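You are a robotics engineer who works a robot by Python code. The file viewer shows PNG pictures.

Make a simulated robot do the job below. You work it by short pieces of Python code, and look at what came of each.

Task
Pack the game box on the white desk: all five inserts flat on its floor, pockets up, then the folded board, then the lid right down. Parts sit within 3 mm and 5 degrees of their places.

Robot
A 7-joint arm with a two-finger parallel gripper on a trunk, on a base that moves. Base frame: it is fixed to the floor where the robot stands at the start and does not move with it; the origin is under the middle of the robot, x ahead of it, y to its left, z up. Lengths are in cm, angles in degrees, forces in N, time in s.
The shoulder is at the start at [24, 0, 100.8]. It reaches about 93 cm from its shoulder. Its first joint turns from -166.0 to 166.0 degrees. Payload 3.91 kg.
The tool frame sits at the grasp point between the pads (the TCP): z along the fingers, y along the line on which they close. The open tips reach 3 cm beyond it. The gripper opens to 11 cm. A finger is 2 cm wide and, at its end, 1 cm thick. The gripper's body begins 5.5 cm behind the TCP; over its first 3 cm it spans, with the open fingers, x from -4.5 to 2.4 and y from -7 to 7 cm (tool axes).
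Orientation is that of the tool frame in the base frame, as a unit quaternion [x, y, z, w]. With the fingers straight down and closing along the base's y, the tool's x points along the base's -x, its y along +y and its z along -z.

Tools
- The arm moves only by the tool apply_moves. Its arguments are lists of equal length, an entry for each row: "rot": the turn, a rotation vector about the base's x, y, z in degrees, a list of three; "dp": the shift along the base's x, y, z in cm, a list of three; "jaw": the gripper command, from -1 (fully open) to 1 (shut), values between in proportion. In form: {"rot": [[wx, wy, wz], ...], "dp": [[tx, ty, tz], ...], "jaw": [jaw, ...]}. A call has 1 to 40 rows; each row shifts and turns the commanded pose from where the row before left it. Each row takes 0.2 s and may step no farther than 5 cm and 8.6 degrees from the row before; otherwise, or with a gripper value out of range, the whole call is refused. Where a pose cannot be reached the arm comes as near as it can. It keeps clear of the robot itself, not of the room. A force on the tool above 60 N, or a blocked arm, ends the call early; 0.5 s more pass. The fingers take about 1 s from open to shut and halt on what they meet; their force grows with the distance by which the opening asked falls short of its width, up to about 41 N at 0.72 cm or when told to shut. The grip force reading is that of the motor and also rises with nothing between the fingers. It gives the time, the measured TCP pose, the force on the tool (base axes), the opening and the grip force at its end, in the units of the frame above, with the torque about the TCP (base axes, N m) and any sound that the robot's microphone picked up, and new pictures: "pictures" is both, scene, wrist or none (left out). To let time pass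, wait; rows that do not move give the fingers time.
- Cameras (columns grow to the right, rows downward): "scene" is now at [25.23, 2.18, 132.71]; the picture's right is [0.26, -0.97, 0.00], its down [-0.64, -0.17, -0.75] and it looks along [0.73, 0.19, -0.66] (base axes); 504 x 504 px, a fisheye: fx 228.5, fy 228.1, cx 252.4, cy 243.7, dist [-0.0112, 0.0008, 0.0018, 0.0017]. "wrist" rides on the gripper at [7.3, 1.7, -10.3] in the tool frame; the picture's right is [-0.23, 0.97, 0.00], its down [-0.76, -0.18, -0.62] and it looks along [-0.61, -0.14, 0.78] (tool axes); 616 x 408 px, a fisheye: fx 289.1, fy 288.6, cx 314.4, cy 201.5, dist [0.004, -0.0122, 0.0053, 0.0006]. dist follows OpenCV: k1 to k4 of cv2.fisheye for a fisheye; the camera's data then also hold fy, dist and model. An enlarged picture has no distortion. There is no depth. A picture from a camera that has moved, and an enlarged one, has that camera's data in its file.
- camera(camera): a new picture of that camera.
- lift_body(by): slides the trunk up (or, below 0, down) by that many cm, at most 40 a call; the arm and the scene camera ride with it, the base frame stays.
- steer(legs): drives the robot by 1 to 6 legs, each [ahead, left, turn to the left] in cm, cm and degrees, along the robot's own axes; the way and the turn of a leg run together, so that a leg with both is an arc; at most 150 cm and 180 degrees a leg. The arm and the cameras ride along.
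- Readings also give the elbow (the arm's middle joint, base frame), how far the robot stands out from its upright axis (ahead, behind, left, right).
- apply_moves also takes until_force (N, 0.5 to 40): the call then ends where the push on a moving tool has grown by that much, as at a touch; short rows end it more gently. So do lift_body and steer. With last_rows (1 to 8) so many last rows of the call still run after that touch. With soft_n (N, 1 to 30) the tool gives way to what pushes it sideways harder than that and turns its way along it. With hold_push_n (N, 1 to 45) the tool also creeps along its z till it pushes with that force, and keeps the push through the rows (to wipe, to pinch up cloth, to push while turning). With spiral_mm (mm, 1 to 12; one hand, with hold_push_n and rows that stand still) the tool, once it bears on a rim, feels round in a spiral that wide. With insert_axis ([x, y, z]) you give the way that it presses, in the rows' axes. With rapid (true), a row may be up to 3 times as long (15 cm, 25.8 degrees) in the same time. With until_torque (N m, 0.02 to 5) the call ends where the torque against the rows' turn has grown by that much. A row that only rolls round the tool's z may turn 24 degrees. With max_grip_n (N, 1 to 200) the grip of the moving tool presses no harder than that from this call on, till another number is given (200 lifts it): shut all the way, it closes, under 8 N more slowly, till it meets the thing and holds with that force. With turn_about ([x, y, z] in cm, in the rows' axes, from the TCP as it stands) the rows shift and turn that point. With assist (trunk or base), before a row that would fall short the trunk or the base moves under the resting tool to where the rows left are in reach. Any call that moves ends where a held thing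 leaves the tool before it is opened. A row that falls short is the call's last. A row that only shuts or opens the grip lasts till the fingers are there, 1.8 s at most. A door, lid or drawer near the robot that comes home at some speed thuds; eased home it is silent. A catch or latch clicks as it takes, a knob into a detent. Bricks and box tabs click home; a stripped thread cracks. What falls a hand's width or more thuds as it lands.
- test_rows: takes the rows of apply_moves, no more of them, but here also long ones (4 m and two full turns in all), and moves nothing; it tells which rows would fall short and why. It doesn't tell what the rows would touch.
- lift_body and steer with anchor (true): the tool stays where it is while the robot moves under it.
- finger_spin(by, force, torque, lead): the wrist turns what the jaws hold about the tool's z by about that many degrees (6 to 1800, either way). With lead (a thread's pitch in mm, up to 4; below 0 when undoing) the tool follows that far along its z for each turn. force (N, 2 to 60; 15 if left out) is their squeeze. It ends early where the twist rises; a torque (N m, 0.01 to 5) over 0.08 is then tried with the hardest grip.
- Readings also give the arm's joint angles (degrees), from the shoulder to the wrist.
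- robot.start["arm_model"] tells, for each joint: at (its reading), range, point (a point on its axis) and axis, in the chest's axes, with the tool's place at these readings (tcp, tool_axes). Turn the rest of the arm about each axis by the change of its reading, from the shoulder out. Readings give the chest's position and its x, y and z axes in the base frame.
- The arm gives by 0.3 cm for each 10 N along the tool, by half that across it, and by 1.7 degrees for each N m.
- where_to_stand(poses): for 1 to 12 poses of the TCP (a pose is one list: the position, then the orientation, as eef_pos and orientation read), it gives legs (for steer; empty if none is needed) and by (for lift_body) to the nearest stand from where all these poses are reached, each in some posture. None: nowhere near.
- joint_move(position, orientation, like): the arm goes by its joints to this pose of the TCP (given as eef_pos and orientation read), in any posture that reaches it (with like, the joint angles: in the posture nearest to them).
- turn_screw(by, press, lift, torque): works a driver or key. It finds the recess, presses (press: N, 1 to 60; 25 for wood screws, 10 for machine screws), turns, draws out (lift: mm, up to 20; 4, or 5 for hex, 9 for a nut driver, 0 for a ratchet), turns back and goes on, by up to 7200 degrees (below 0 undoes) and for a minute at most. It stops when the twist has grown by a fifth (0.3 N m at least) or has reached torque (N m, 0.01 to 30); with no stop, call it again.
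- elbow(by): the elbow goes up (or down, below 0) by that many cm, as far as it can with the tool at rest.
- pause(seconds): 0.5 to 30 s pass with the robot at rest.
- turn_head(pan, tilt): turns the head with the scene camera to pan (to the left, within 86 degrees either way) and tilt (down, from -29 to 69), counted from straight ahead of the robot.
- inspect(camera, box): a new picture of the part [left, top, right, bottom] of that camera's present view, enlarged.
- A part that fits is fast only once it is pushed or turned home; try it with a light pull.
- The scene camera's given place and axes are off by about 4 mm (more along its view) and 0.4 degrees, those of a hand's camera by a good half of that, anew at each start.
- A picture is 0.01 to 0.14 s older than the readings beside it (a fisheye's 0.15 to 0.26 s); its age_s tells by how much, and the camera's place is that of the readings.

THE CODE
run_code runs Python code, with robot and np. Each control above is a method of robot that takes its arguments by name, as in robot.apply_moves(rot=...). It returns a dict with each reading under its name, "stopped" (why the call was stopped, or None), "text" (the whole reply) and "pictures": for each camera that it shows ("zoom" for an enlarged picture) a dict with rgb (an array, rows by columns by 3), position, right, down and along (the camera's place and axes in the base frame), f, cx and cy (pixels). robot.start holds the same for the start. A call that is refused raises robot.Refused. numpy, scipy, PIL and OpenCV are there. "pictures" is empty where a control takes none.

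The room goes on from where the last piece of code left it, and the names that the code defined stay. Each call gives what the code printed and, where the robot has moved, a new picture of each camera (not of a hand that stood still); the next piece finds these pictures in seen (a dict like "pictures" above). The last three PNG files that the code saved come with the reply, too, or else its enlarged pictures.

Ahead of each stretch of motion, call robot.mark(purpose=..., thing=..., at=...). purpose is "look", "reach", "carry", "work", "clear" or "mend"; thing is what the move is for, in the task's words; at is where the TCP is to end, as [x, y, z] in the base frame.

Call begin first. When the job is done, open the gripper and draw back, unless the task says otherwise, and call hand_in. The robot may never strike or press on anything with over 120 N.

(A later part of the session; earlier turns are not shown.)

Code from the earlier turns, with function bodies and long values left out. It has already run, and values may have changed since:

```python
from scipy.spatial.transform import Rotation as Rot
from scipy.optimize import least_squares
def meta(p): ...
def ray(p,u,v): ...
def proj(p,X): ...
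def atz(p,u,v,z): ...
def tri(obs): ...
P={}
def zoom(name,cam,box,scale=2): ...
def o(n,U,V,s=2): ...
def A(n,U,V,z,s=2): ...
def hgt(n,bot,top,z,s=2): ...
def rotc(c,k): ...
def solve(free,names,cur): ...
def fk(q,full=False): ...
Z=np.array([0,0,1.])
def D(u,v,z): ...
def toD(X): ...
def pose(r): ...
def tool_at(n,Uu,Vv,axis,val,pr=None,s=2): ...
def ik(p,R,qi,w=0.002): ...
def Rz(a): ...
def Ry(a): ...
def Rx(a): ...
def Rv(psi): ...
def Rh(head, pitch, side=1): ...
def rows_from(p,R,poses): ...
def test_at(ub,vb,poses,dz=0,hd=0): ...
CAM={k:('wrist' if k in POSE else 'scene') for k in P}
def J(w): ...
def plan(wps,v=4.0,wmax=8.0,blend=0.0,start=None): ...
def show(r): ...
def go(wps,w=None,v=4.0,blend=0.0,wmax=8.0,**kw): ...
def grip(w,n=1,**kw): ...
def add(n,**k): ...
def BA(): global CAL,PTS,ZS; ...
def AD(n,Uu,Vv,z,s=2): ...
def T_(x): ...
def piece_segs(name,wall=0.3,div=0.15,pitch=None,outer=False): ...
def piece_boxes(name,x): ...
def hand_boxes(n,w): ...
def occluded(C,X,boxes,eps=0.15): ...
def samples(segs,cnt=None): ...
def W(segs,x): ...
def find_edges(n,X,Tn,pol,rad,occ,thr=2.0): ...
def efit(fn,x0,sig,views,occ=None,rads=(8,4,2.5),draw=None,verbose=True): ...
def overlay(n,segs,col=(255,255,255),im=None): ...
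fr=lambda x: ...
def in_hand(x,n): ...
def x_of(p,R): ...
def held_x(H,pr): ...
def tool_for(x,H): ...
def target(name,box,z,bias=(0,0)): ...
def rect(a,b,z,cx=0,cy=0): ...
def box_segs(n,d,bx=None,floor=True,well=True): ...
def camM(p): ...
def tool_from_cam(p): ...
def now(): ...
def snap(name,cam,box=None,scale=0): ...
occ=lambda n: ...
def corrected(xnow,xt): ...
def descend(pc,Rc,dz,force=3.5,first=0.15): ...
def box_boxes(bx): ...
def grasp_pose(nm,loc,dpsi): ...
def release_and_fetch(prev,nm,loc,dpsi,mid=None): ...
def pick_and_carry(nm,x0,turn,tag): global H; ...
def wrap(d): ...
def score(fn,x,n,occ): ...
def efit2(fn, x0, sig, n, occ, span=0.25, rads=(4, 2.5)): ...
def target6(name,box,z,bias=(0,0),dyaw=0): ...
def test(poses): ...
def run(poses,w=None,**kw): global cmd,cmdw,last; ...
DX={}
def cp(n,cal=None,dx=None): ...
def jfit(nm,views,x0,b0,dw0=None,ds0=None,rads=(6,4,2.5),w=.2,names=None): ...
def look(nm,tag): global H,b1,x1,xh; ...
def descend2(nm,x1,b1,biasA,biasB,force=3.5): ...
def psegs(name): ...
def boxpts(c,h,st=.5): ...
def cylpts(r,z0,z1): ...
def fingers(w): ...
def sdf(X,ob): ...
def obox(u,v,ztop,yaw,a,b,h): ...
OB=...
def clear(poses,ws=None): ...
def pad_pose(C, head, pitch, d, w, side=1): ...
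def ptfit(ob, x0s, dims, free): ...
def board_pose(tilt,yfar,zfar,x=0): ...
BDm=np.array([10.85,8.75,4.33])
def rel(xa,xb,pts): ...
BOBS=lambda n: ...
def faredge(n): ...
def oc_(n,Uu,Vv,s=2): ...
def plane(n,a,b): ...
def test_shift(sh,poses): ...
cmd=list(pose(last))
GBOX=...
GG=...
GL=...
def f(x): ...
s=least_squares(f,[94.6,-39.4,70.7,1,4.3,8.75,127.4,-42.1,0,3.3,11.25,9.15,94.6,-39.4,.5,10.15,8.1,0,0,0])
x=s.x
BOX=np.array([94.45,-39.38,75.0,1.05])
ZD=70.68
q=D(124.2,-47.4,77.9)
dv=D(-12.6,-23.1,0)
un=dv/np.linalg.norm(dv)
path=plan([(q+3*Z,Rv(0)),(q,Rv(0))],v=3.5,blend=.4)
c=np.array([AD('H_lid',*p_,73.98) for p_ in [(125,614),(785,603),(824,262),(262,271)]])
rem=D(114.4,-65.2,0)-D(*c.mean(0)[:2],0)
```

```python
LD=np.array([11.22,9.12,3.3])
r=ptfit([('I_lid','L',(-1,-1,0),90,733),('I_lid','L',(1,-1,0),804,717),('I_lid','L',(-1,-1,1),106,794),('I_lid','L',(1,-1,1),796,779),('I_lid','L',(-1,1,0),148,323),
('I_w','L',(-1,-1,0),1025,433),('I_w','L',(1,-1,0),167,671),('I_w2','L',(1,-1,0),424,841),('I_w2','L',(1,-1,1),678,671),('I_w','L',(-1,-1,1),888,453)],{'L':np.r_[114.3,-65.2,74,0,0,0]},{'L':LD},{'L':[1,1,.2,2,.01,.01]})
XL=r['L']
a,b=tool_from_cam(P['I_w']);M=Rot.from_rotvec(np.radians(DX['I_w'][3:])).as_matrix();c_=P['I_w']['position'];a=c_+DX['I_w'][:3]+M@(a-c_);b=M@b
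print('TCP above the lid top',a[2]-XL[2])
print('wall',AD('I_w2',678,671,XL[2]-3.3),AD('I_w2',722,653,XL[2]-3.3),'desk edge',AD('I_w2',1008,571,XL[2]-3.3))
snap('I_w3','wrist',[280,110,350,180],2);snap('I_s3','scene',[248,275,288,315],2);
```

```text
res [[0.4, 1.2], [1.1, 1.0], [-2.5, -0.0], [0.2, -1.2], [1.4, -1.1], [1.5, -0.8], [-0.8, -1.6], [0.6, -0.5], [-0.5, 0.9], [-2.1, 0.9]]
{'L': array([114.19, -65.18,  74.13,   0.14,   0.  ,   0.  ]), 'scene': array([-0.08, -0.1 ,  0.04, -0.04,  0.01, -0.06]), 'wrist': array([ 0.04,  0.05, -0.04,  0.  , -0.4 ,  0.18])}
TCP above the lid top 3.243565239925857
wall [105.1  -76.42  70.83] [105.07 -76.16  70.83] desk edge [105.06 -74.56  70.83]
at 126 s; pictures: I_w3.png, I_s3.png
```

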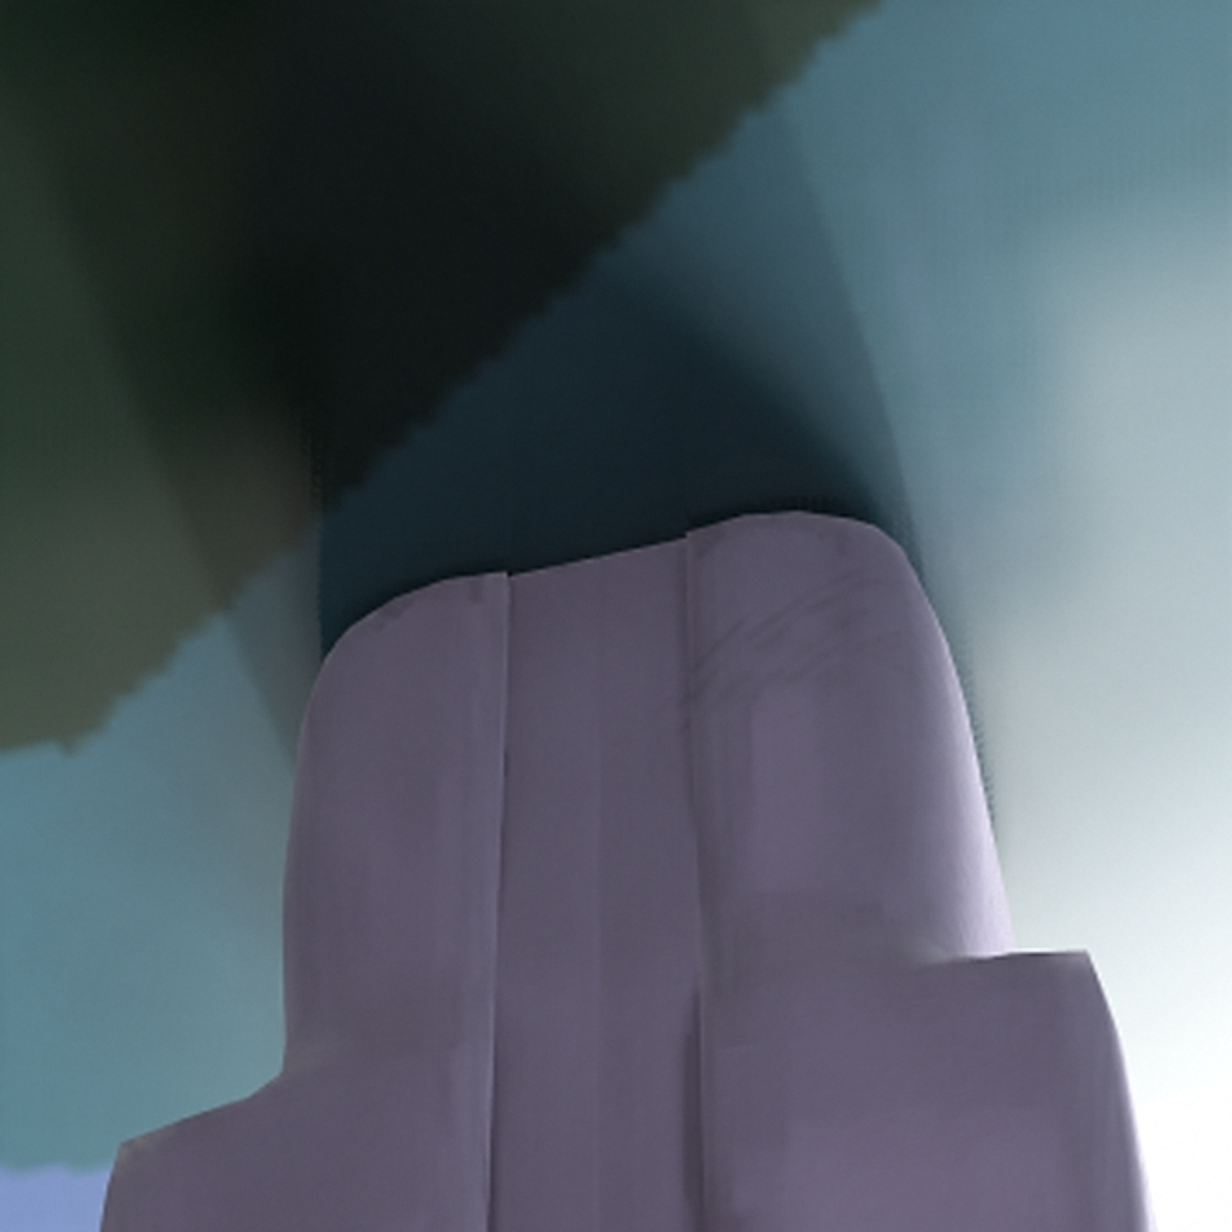

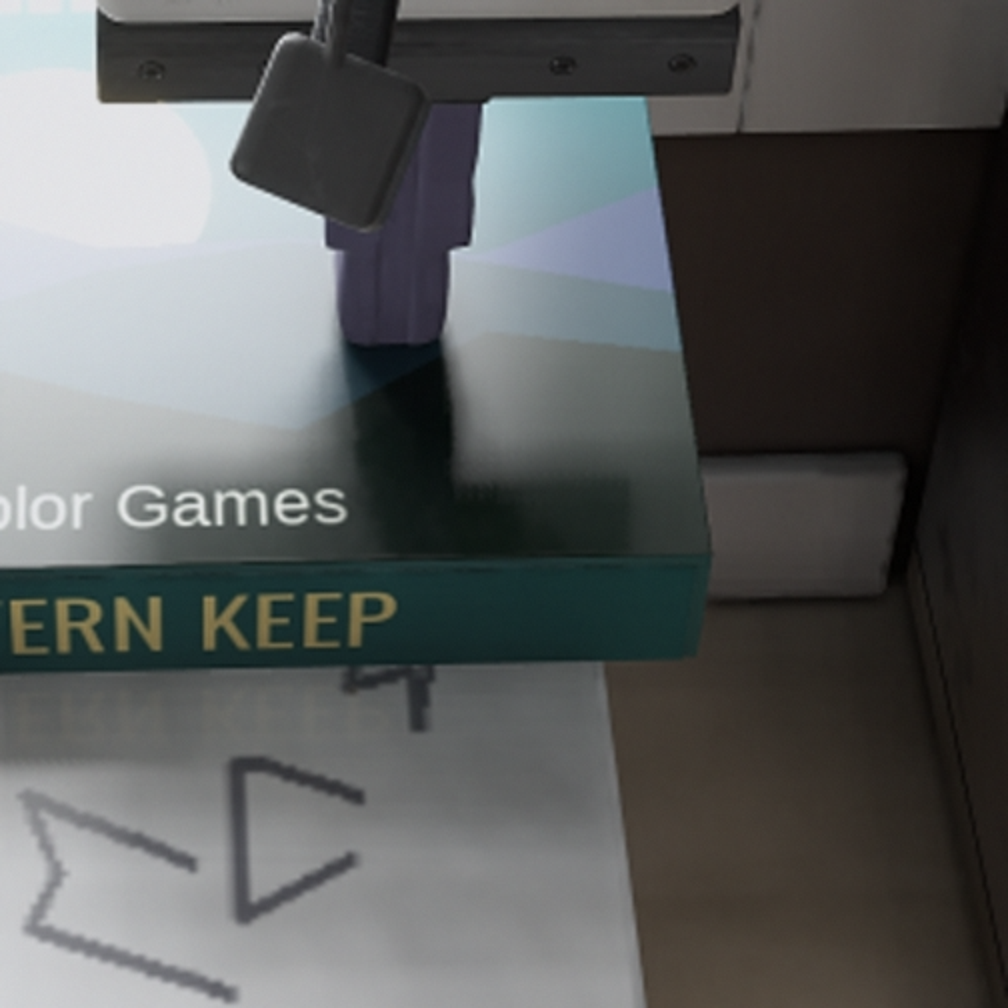

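```python
OB['lid']=obox(*XL[:4],*LD)
OB['desk']=obox(105.2,-5.3,ZD,0,69.2,35.4,3);OB['shelf']=obox(144,-140,91,0,43,16,91)
pL,RL=T_(XL);CL=pL+RL@np.array([11.22,0,-3.35])
gp=pad_pose(CL,90+XL[3],12,.15,3.46,-1)
pre=(gp[0]-2.0*gp[1][:,2],gp[1]);print(toD(gp[0]))
path=plan([(cmd[0]+3*Z,cmd[1]),(D(114,-81.5,78.5),Rh(90,32,-1)),(pre[0]-1.2*gp[1][:,2],gp[1]),pre],v=2.5,blend=.5)
ws=[0,0]+[6]*(len(path)-2);clear(path[2:],6);assert test(path+[gp])
robot.mark(purpose='reach',thing='lid',at=gp[0].tolist())
run(path,ws)
snap('J_s','scene',[200,235,300,335],2);snap('J_w','wrist',[110,0,510,300],2);snap('J_s2','scene',[260,256,310,306],2);
```

```text
[114.23 -78.83  73.07]
{('fing', 'lid'): (1.5, 2)}
every row is in reach
t 128.9 stop None | uvz [114.38 -80.69  73.3 ] err [ 0.15  0.1  -0.18] rerr [-0.26 -0.24 -0.04] F [-0.09 -0.29 -0.5 ] T [-0.02 -0.02  0.04] w 5.97 gf 0.1 q [49.9, 59.8, -80.5, 63.4, 136.3, -92.9, -6.6] elb [ 78.79 -95.21  83.17] chest [70.23, -46.7, 100.61]
    joints allow a turn about the tool's z of [190.0, -170.0]
at 129 s; pictures: scene, wrist, J_s.png, J_w.png, J_s2.png
```

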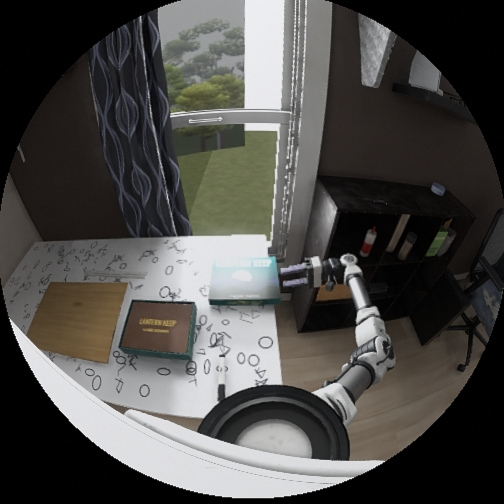

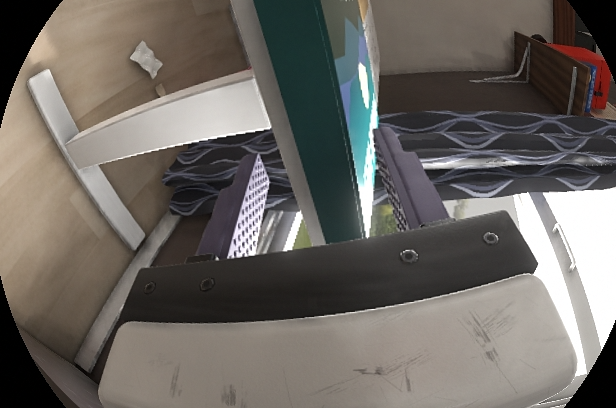

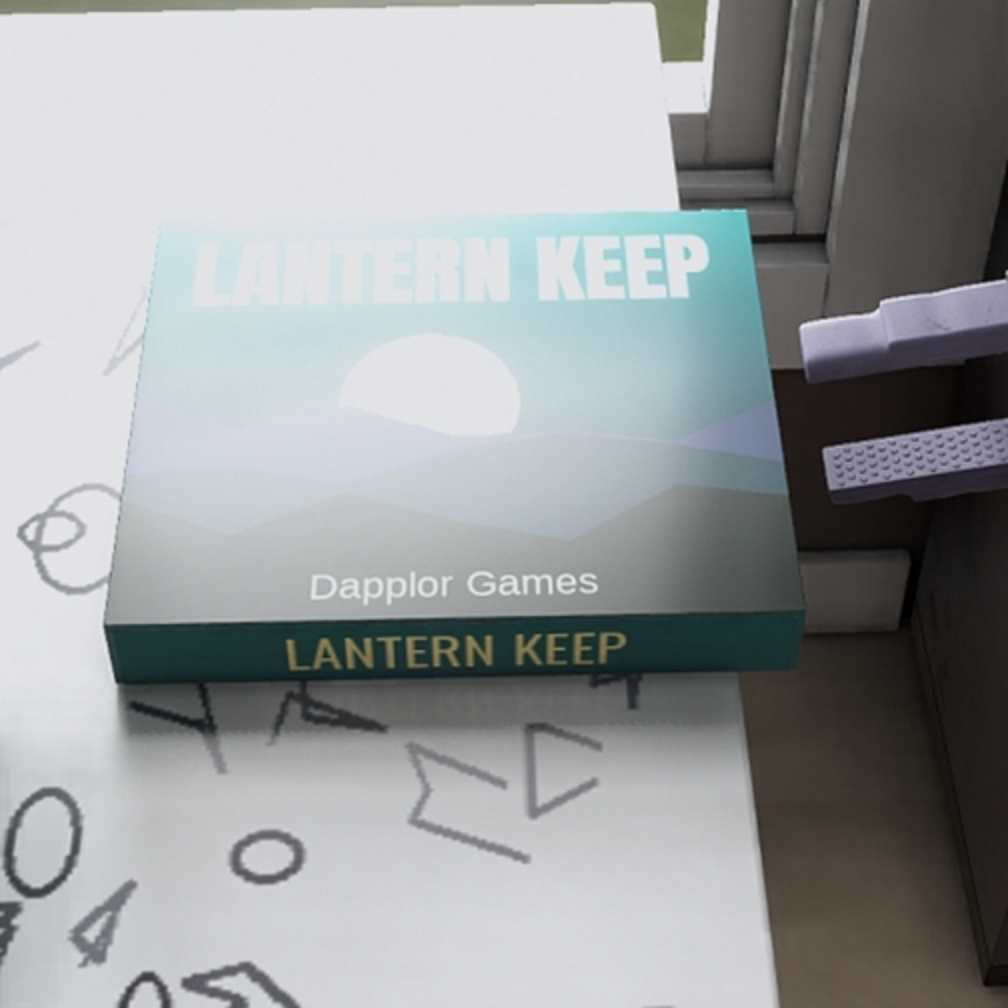

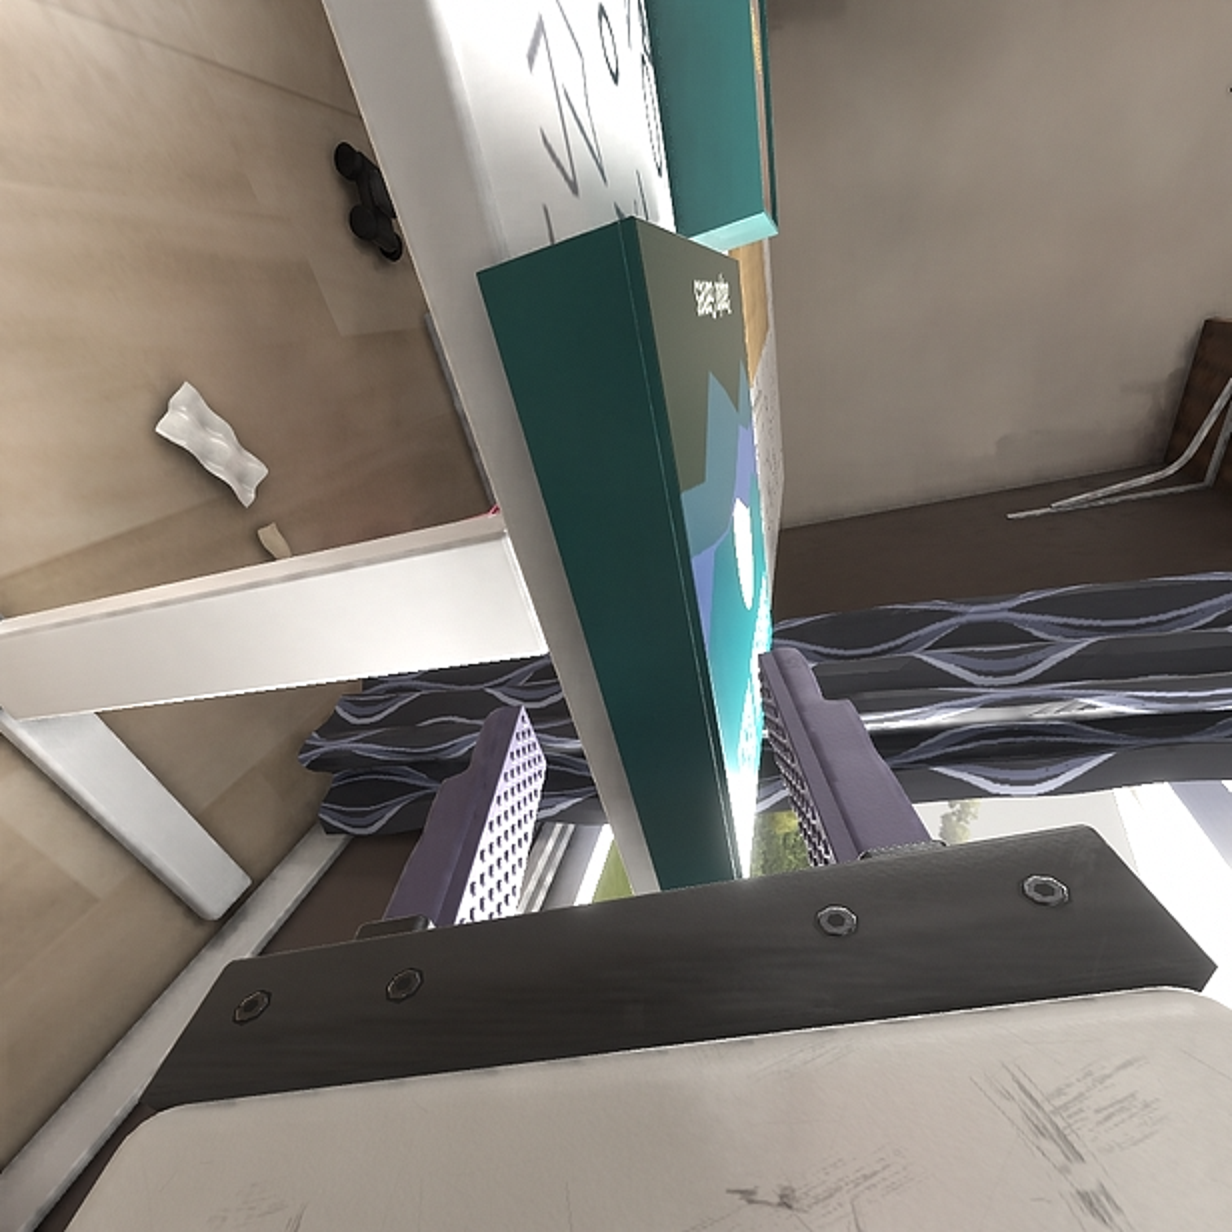

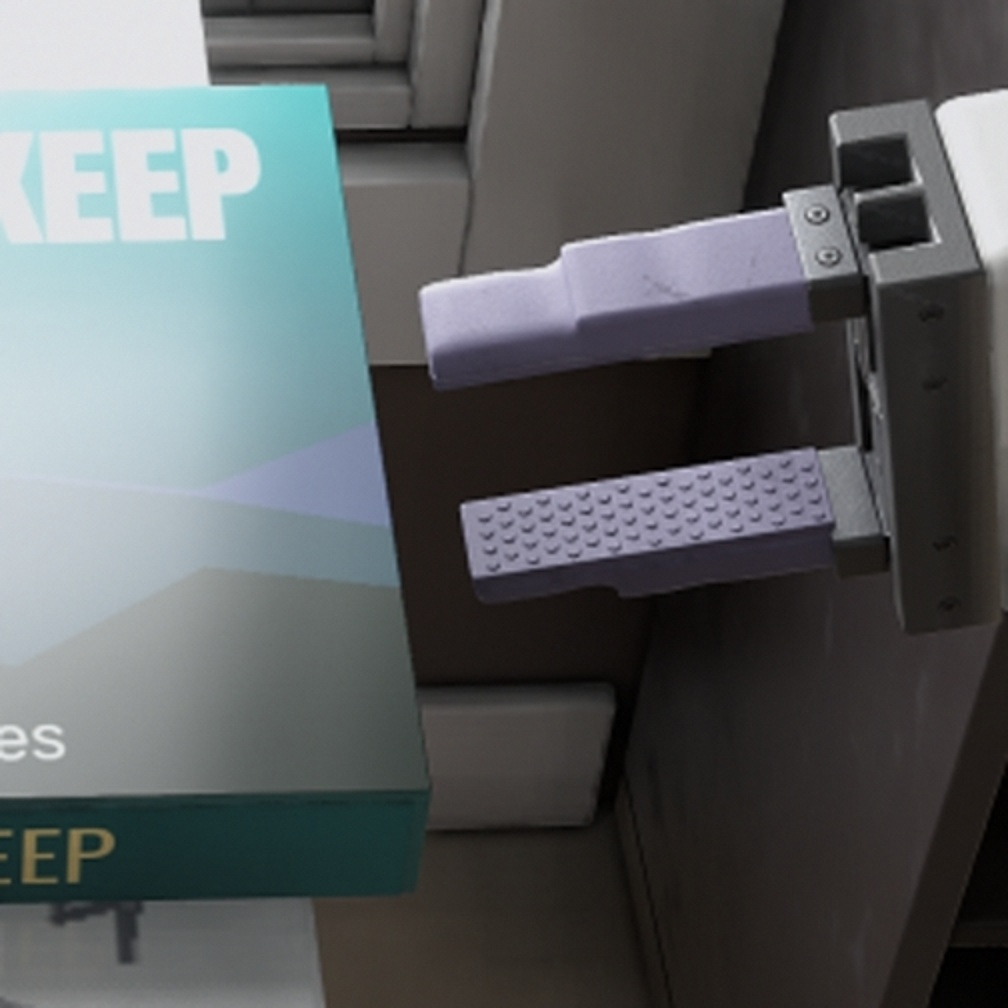

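```python
def toolfit(obT,obL,xl,w,wv,sigL=(1,1,.3,2,.01,.01),obB=(),sigB=(.3,.3,.15,.5)):
    # unknowns: lid pose, wrist-camera/tool offset, scene offset, visual tip z, box pose
    x0=np.r_[xl,np.zeros(12),3.15,BOX];sg=np.r_[sigL,[.08,.08,.08,.25,.25,.25],[.2,.2,.15,.1,.1,.1],.1,sigB]
    def tp(x):
        a,b=tool_from_cam(P[wv]);M=Rot.from_rotvec(np.radians(x[9:12])).as_matrix();c_=P[wv]['position'];return c_+x[6:9]+M@(a-c_),M@b
    def f(y):
        x=x0+y*sg;r=[y];a,b=tp(x);p,R=T_(x[:6]);pb,Rb=T_(x[19:23])
        C=lambda n:cp(n,dx=x[6:12] if CAM[n]=='wrist' else x[12:18])
        for n,c,u,v in obT: r.append((proj(C(n),a+b@np.array([c[0]*.97,c[1]*w/2,x[18]]))[0]*2+.5-[u,v])/(1.3 if CAM[n]=='scene' else 3))
        for n,c,u,v in obL: r.append((proj(C(n),p+R@(np.array(c)*LD*[1,1,-1]))[0]*2+.5-[u,v])/1.3)
        for n,c,u,v in obB: r.append((proj(C(n),pb+Rb@(np.array(c)*BDm*[1,1,-1]))[0]*2+.5-[u,v])/1.3)
        return np.concatenate(r)
    s=least_squares(f,np.zeros(len(x0)),loss='soft_l1',f_scale=2);x=x0+s.x*sg
    print('res',np.round(s.fun[len(x0):].reshape(-1,2),1).tolist());print('lid',x[:6],'dw',x[6:12],'ds',x[12:18],'tipz',x[18],'box',x[19:])
    a,b=tp(x);p,R=T_(x[:6]);h=(b.T@(p-a),b.T@R)
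    print('bottom edge in tool',h[0]+h[1]@[LD[0],0,-3.3],'top edge',h[0]+h[1]@[LD[0],0,0],'lid x in tool',h[1][:,0],'y',h[1][:,1]*57.3)
    for n in {q[0] for q in list(obT)+list(obL)+list(obB)}: DX[n]=x[6:12] if CAM[n]=='wrist' else x[12:18]
    return x[:6],h,x[19:23],x[18]
xl,HL,_,zt=toolfit([('J_s2',(1,-1),470,579),('J_s2',(-1,-1),459,504),('J_s2',(1,1),435,391),('J_w',(1,-1),522,705),('J_w',(-1,-1),547,765),('J_w',(1,1),758,654)],
[('J_s2',(1,-1,0),429,791),('J_s2',(1,-1,1),417,893),('J_s2',(1,1,0),328,85),('J_s',(-1,-1,0),104,626),('J_s',(-1,-1,1),119,685),('J_s',(-1,1,0),160,222),('J_w',(1,-1,1),476,272),('J_w',(1,-1,0),632,215),('J_w',(-1,-1,0),739,261)],XL,5.97,'J_w')
```

```text
res [[1.2, -1.0], [0.1, -0.3], [-0.9, 2.7], [0.9, -0.3], [0.6, -0.3], [-0.9, 0.0], [1.8, -0.8], [-0.8, 0.1], [-0.8, 0.5], [-0.2, 0.2], [-1.8, -0.1], [1.2, -0.8], [-1.9, 0.8], [1.5, -0.7], [-1.1, 0.0]]
lid [114.2  -64.93  74.1    0.11   0.     0.  ] dw [ 0.02 -0.03 -0.01 -0.26 -0.01  0.1 ] ds [-0.1   0.17  0.03  0.08  0.03  0.01] tipz 3.1445184815292957 box [ 94.45 -39.38  75.     1.05]
bottom edge in tool [ 0.09 -1.35  5.1 ] top edge [0.08 1.87 4.38] lid x in tool [ 0.   -0.22 -0.98] y [-57.3   -0.23  -0.04]
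at 129 s; pictures: none, as the robot has not moved
```

```python
go([(cmd[0]+cmd[1]@np.array([0.08,0.42,2.28]),cmd[1])],v=.8,w=4.3)
snap('K_s','scene',[200,235,300,335]);snap('K_w','wrist',[110,0,510,300],2);snap('K_s2','scene',[260,256,310,306],2);snap('K_w2','wrist',[255,100,385,230],2);
```

```text
t 130.2 stop None | uvz [114.22 -78.49  73.27] err [ 0.08 -0.02 -0.15] rerr [-0.35 -0.23 -0.03] F [-0.5   0.78 -0.5 ] T [-0.02  0.01 -0.01] w 4.28 gf 0.1 q [50.4, 58.3, -80.7, 67.4, 135.0, -90.1, -4.7] elb [ 78.94 -94.83  82.03] chest [70.23, -46.7, 100.6]
    joints allow a turn about the tool's z of [190.0, -170.0]
at 130 s; pictures: scene, wrist, K_w.png, K_s2.png, K_w2.png
```

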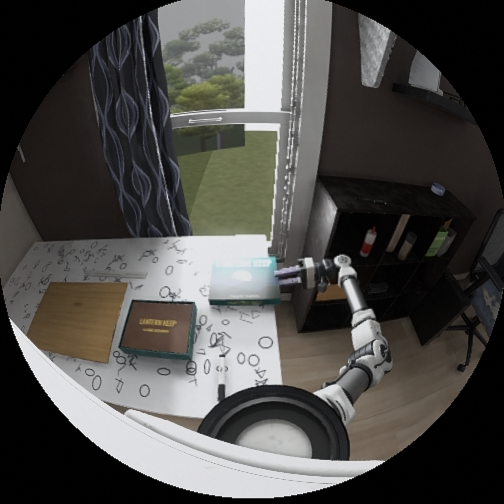

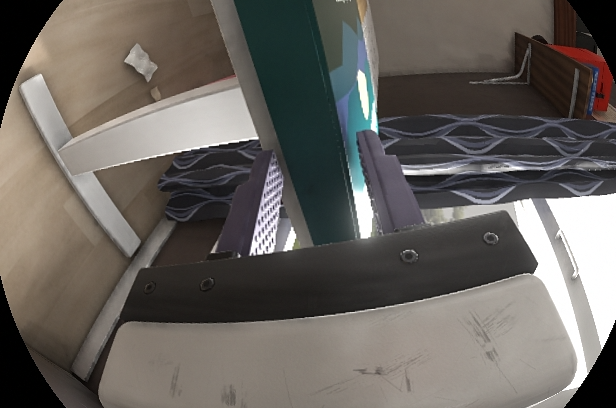

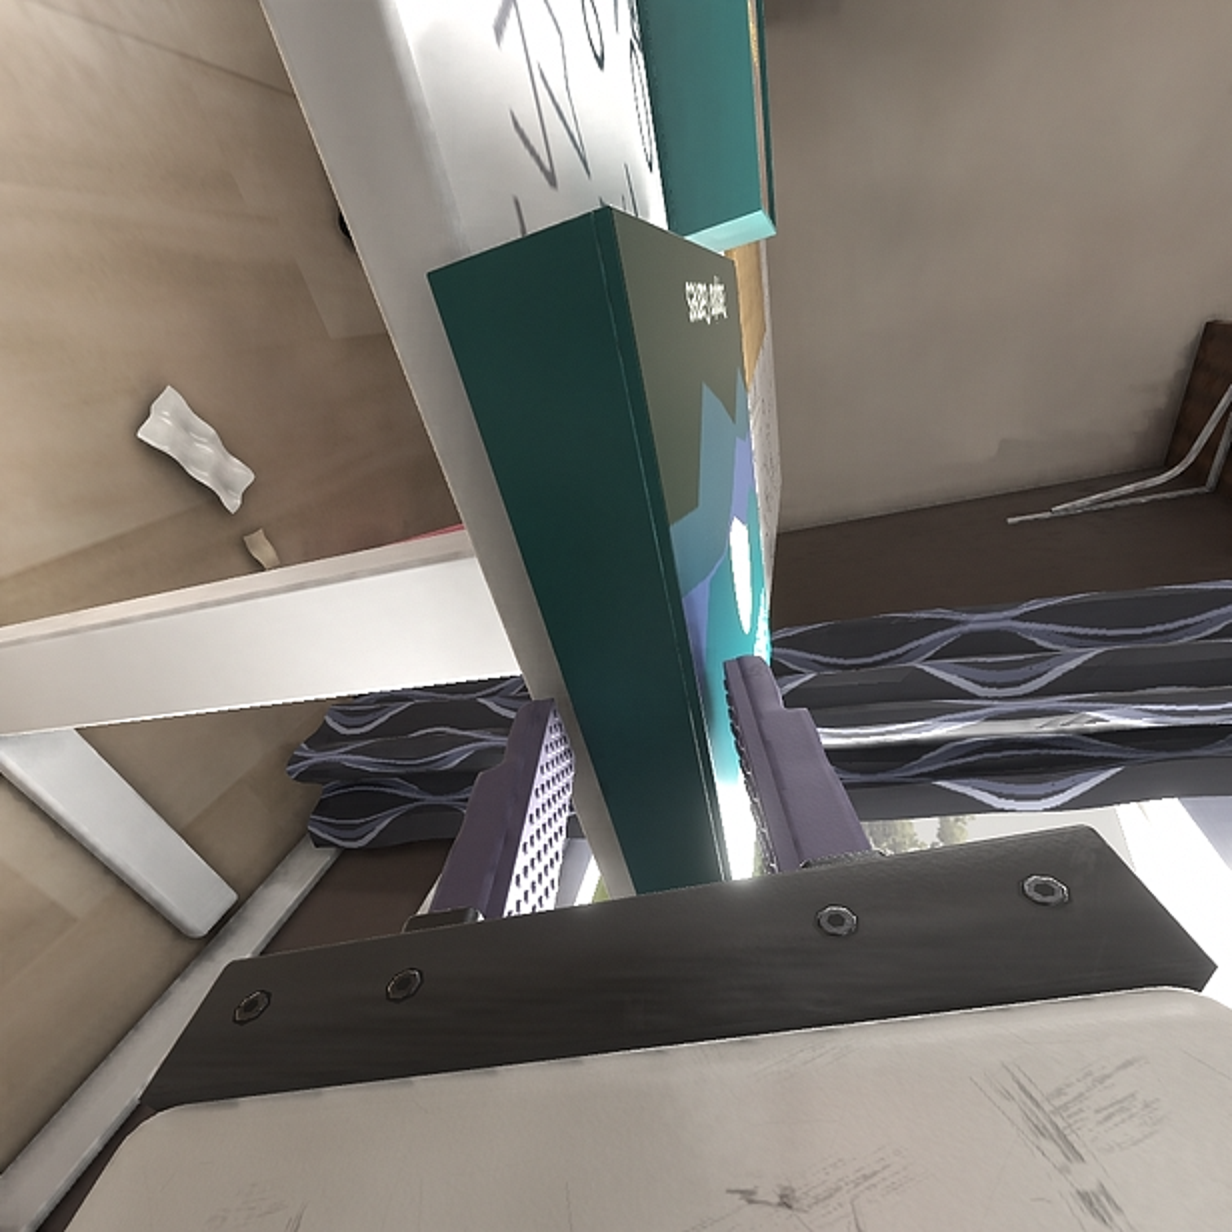

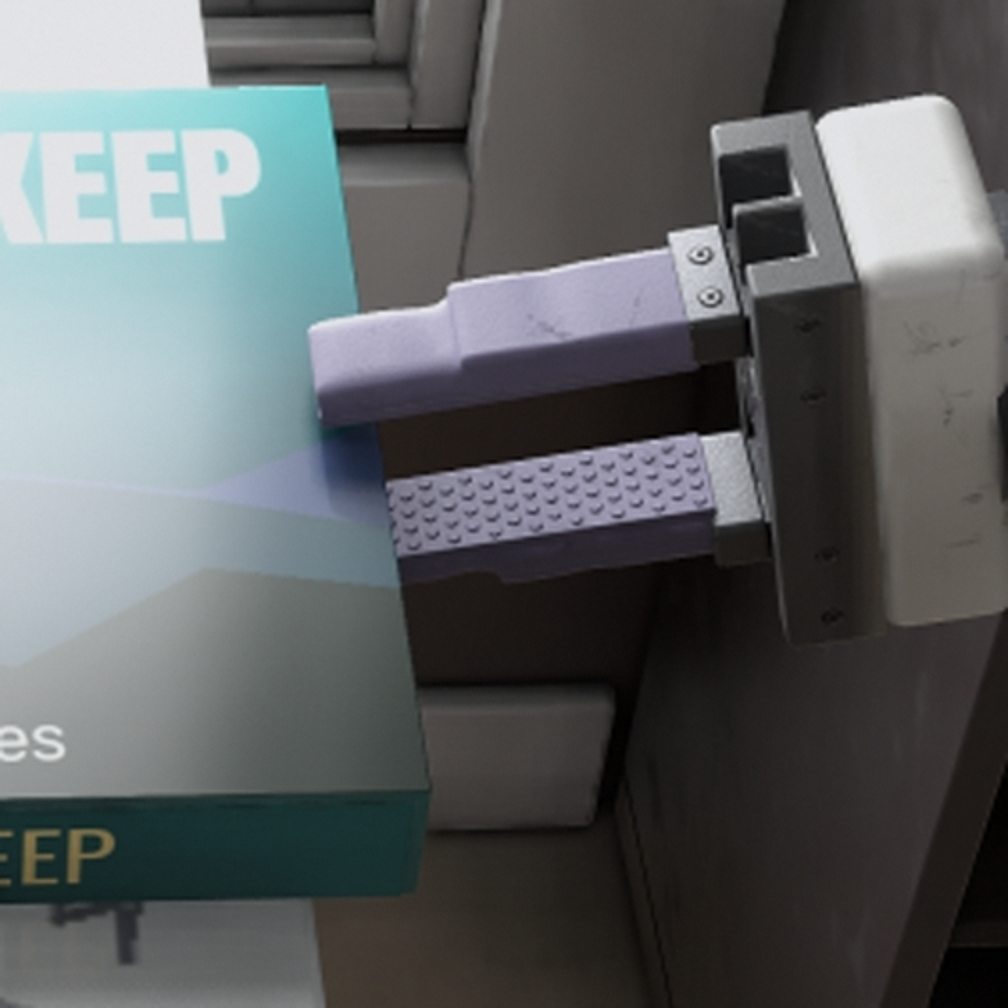

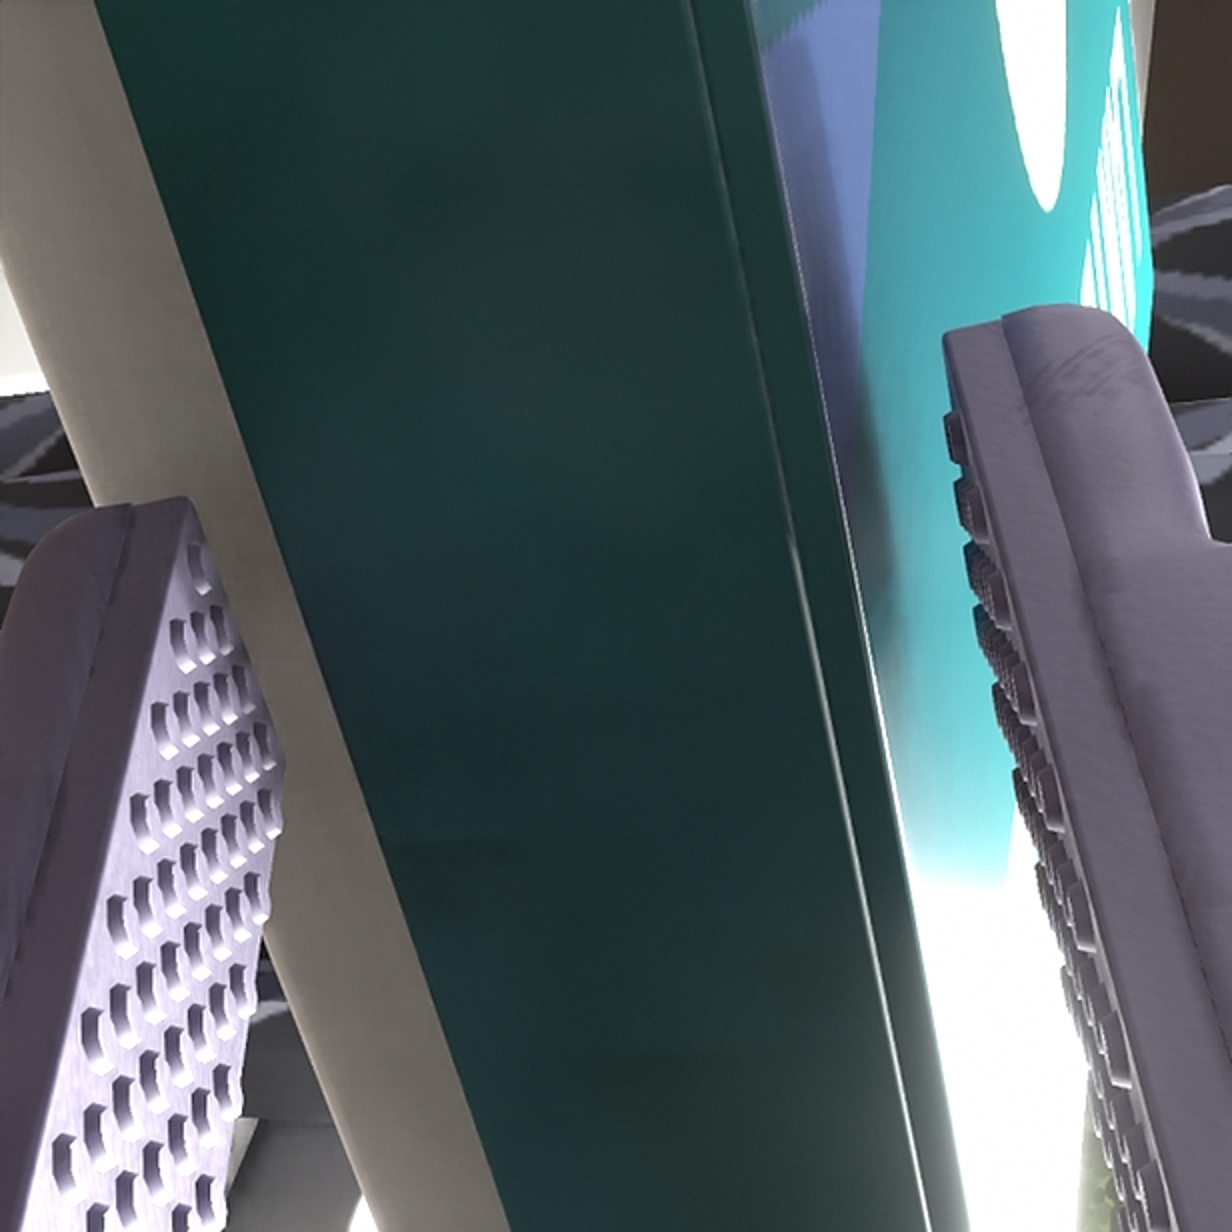

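```python
xl,HL,_,zt=toolfit([('K_s2',(1,1),321,428),('K_w2',(1,-1),190,497),('K_w2',(-1,-1),286,765),('K_w2',(1,1),942,332)],
[('K_s2',(1,-1,0),429,792),('K_s2',(1,-1,1),417,894),('K_s2',(1,1,0),327,85),('K_s',(-1,-1,0),104,626),('K_s',(-1,-1,1),119,685),('K_s',(-1,1,0),160,222),('K_w',(1,-1,1),427,273),('K_w',(1,-1,0),607,205),('K_w',(-1,-1,0),734,262)],xl,4.28,'K_w')
e=HL[0]+HL[1]@[LD[0],0,-3.3];print('depth',zt-e[2])
assert .25<zt-e[2]<.45 and abs(e[1]+1.75)<.15
grip(0,max_grip_n=28)
snap('L_s','scene',[200,235,300,335]);snap('L_w','wrist',[110,0,510,300],2);snap('L_s2','scene',[260,256,310,306],2);snap('L_w2','wrist',[255,100,385,230],2);
```

```text
res [[0.9, 1.2], [2.9, -0.8], [3.5, -0.0], [-3.2, 1.0], [1.4, -1.2], [-1.2, -0.4], [-0.4, 0.5], [-0.4, 0.5], [-2.0, 0.1], [1.0, -0.8], [-3.9, 0.5], [0.9, -0.6], [0.0, 0.1]]
lid [114.17 -65.05  74.11   0.08  -0.     0.  ] dw [ 0.01 -0.01 -0.02 -0.11 -0.26  0.18] ds [-0.06  0.07  0.06  0.07  0.06 -0.01] tipz 3.134969158343611 box [ 94.45 -39.38  75.     1.05]
bottom edge in tool [ 0.03 -1.8   2.79] top edge [0.   1.43 2.09] lid x in tool [ 0.   -0.21 -0.98] y [-57.3   -0.41  -0.07]
depth 0.34000785894562124
t 131.8 stop None | uvz [114.21 -78.49  73.27] err [ 0.07 -0.02 -0.15] rerr [-0.35 -0.23 -0.03] F [ 0.06  0.19 -0.2 ] T [-0.01 -0.02  0.04] w 3.4 gf 24.4 q [50.4, 58.3, -80.7, 67.4, 135.0, -90.1, -4.6] elb [ 78.94 -94.83  82.03] chest [70.23, -46.7, 100.6]
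    mean force [0.16, -0.05, 0.07]
    joints allow a turn about the tool's z of [190.0, -170.0]
at 132 s; pictures: scene, wrist, L_w.png, L_s2.png, L_w2.png
```

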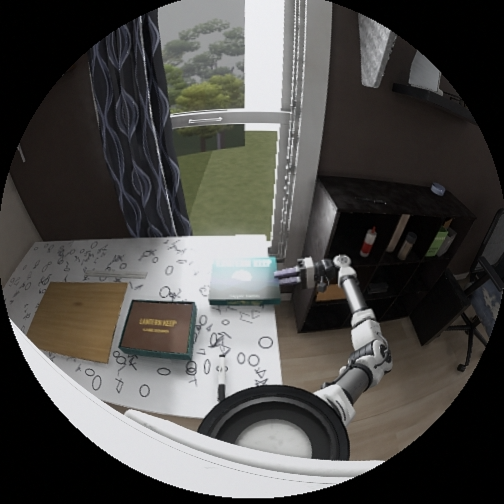

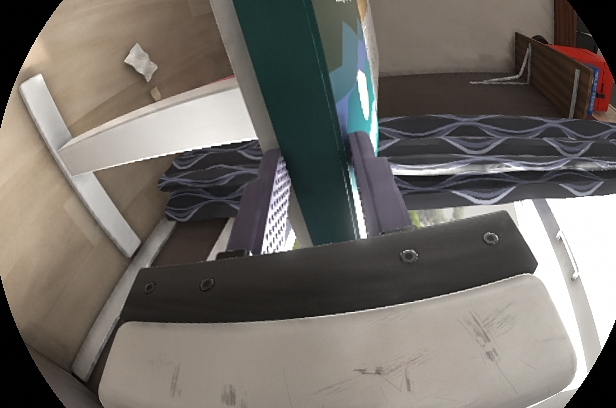

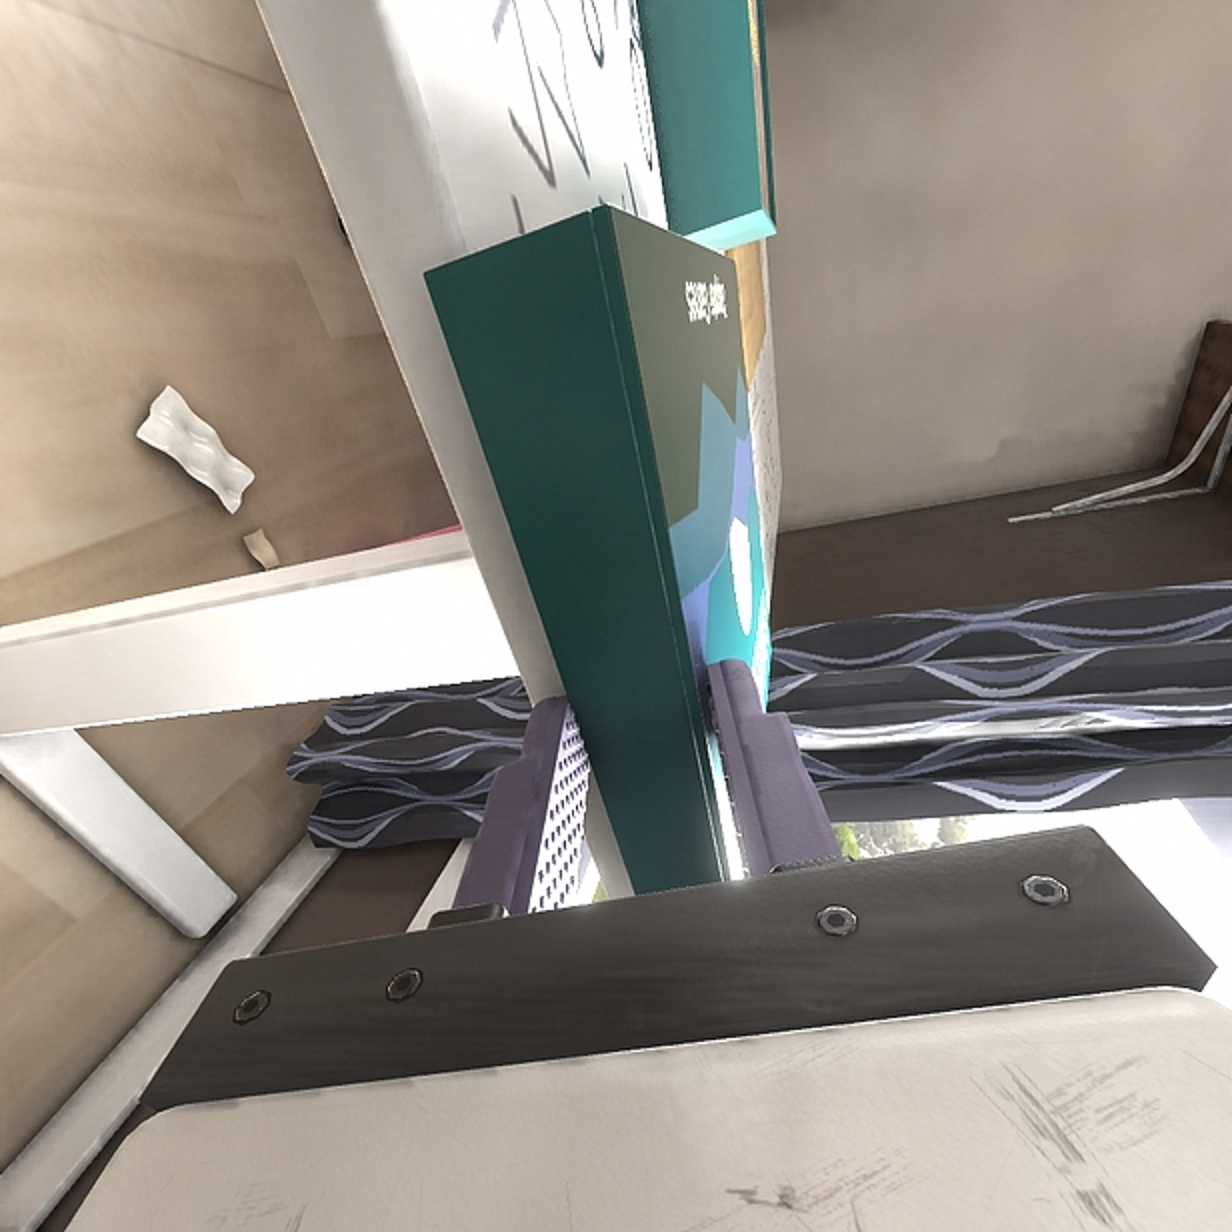

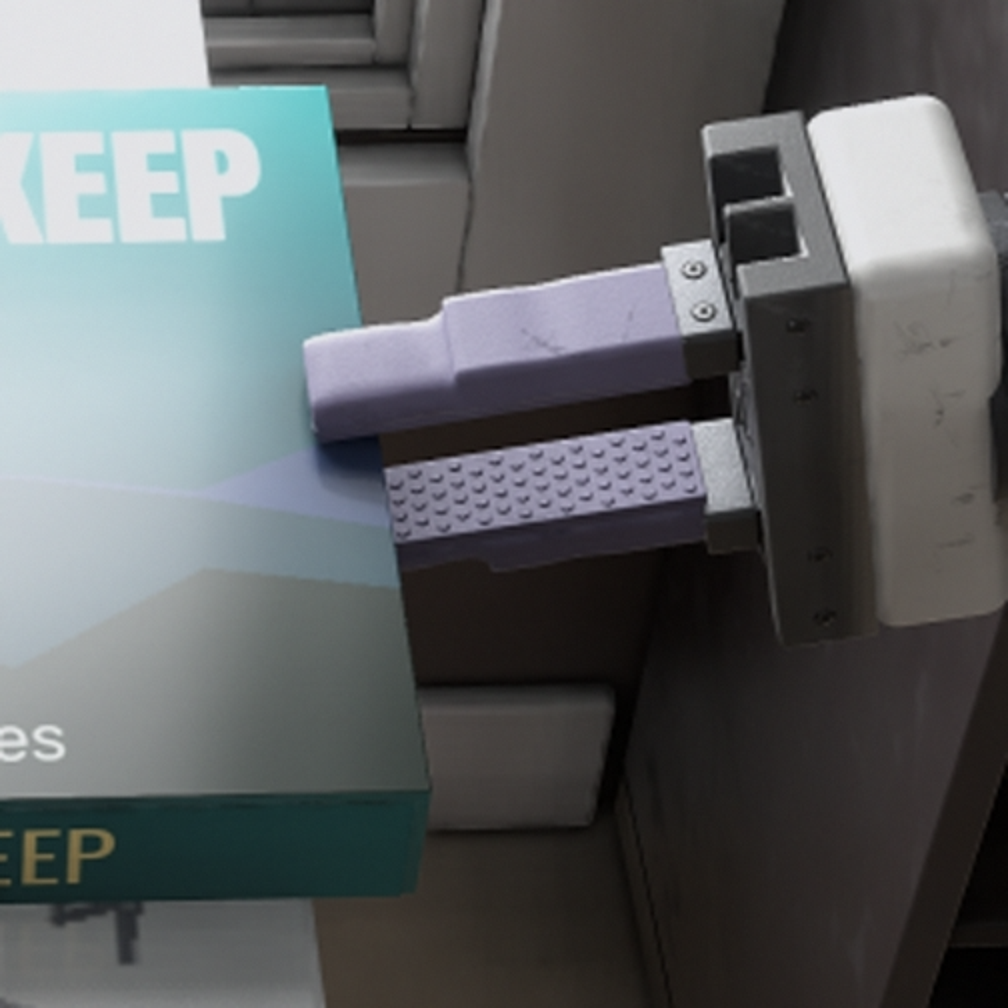

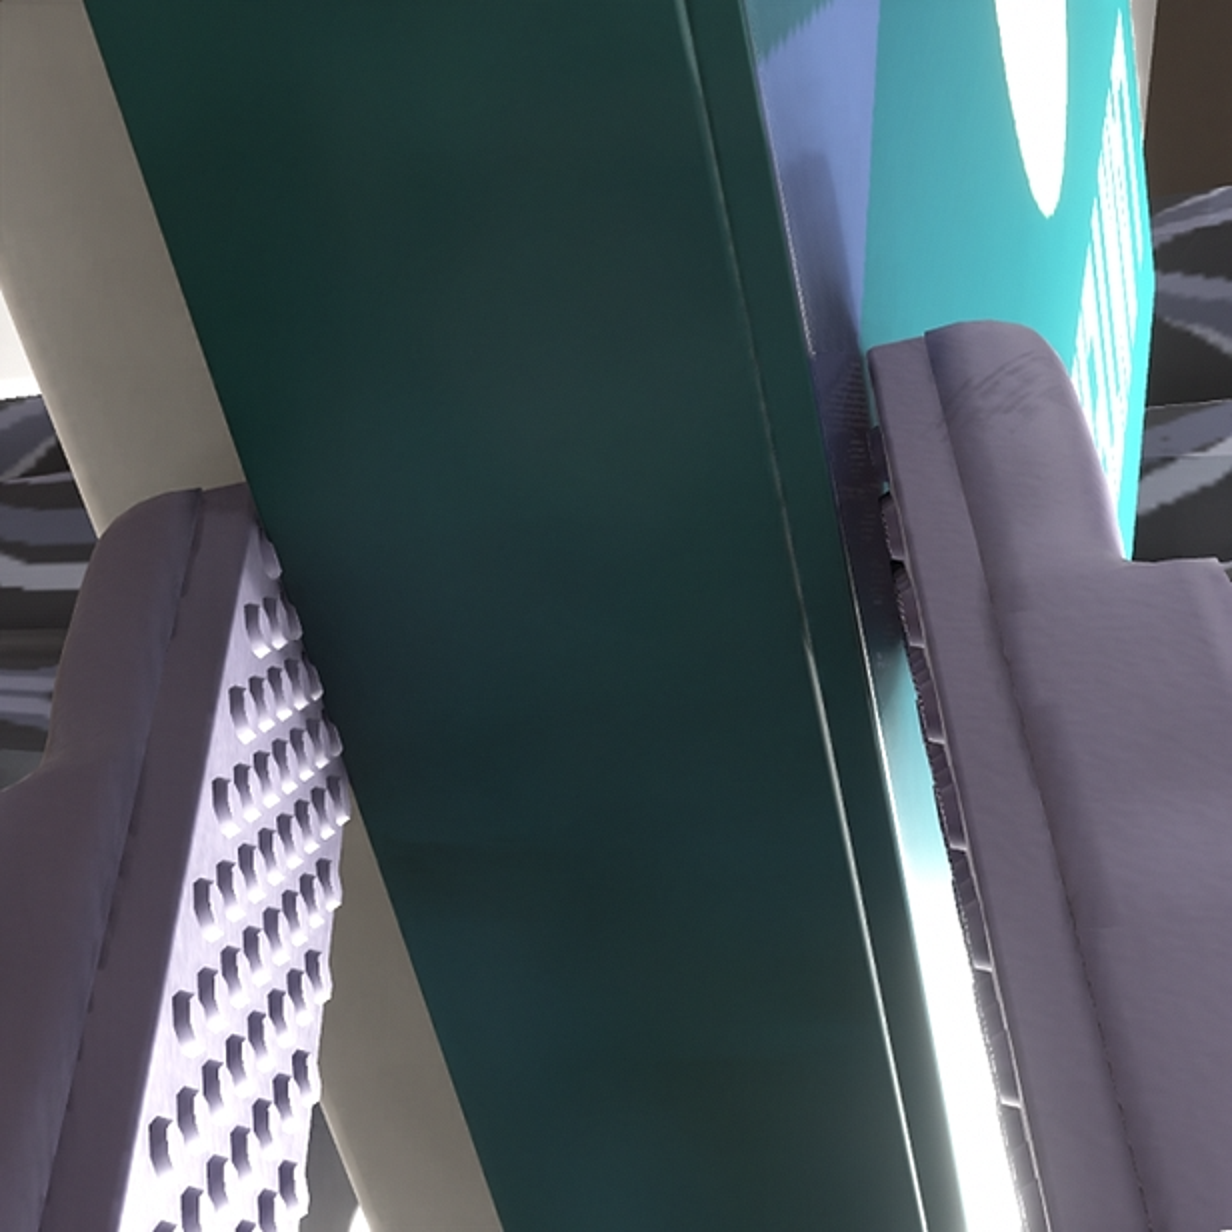

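```python
xl,HL,_,zt=toolfit([('L_s2',(1,1),317,443),('L_w2',(1,1),866,348)],
[('L_s2',(1,-1,0),429,792),('L_s2',(1,-1,1),417,894),('L_s2',(1,1,0),327,85),('L_s',(-1,-1,0),104,626),('L_s',(-1,-1,1),119,685),('L_s',(-1,1,0),160,222),('L_w',(1,-1,1),423,273),('L_w',(1,-1,0),605,204),('L_w',(-1,-1,0),735,262)],xl,3.4,'L_w')
e=HL[0]+HL[1]@[LD[0],0,-3.3];print('depth',zt-e[2])
snap('L_s3','scene',[110,250,290,370],2)
def vis_segs(n,x,d):
    # silhouette edges of a cuboid seen from the camera
    p,R=T_(x);c=R.T@(cp(n)['position']-p);a,b,h=d
    out=[c[1]<-b,c[0]>a,c[1]>b,c[0]<-a];s=[]
    for k in range(4):
        s.append(rect(a,b,-h if out[k] else 0)[k]+(0,))
        if out[k]!=out[k-1]: q=rect(a,b,0)[k][0];s.append((q,(q[0],q[1],-h),0))
    return s
print(meta(P['L_s3']))
```

```text
res [[0.8, 0.9], [-4.2, -0.3], [1.4, -1.1], [-1.2, -0.3], [-0.4, 0.6], [-0.4, 0.5], [-1.9, 0.1], [1.0, -0.8], [-2.7, 0.5], [1.0, -0.5], [-0.2, 0.0]]
lid [114.17 -65.13  74.1    0.07  -0.     0.  ] dw [ 0.01 -0.   -0.02 -0.19 -0.22  0.2 ] ds [-0.05  0.02  0.06  0.05  0.06 -0.03] tipz 3.1980841895667083 box [ 94.45 -39.38  75.     1.05]
bottom edge in tool [ 0.03 -1.81  2.72] top edge [0.01 1.41 2.  ] lid x in tool [ 0.   -0.22 -0.98] y [-57.3   -0.35  -0.11]
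depth 0.48104664400807406
{'position': [81.4, -44.55, 132.53], 'right': [0.2555, -0.9668, 0.0], 'down': [-0.6367, -0.1682, -0.7525], 'along': [0.7276, 0.1922, -0.6585], 'f': 494.8, 'cx': 411.5, 'cy': 62.0, 'age_s': 0.191}
at 132 s; pictures: L_s3.png
```

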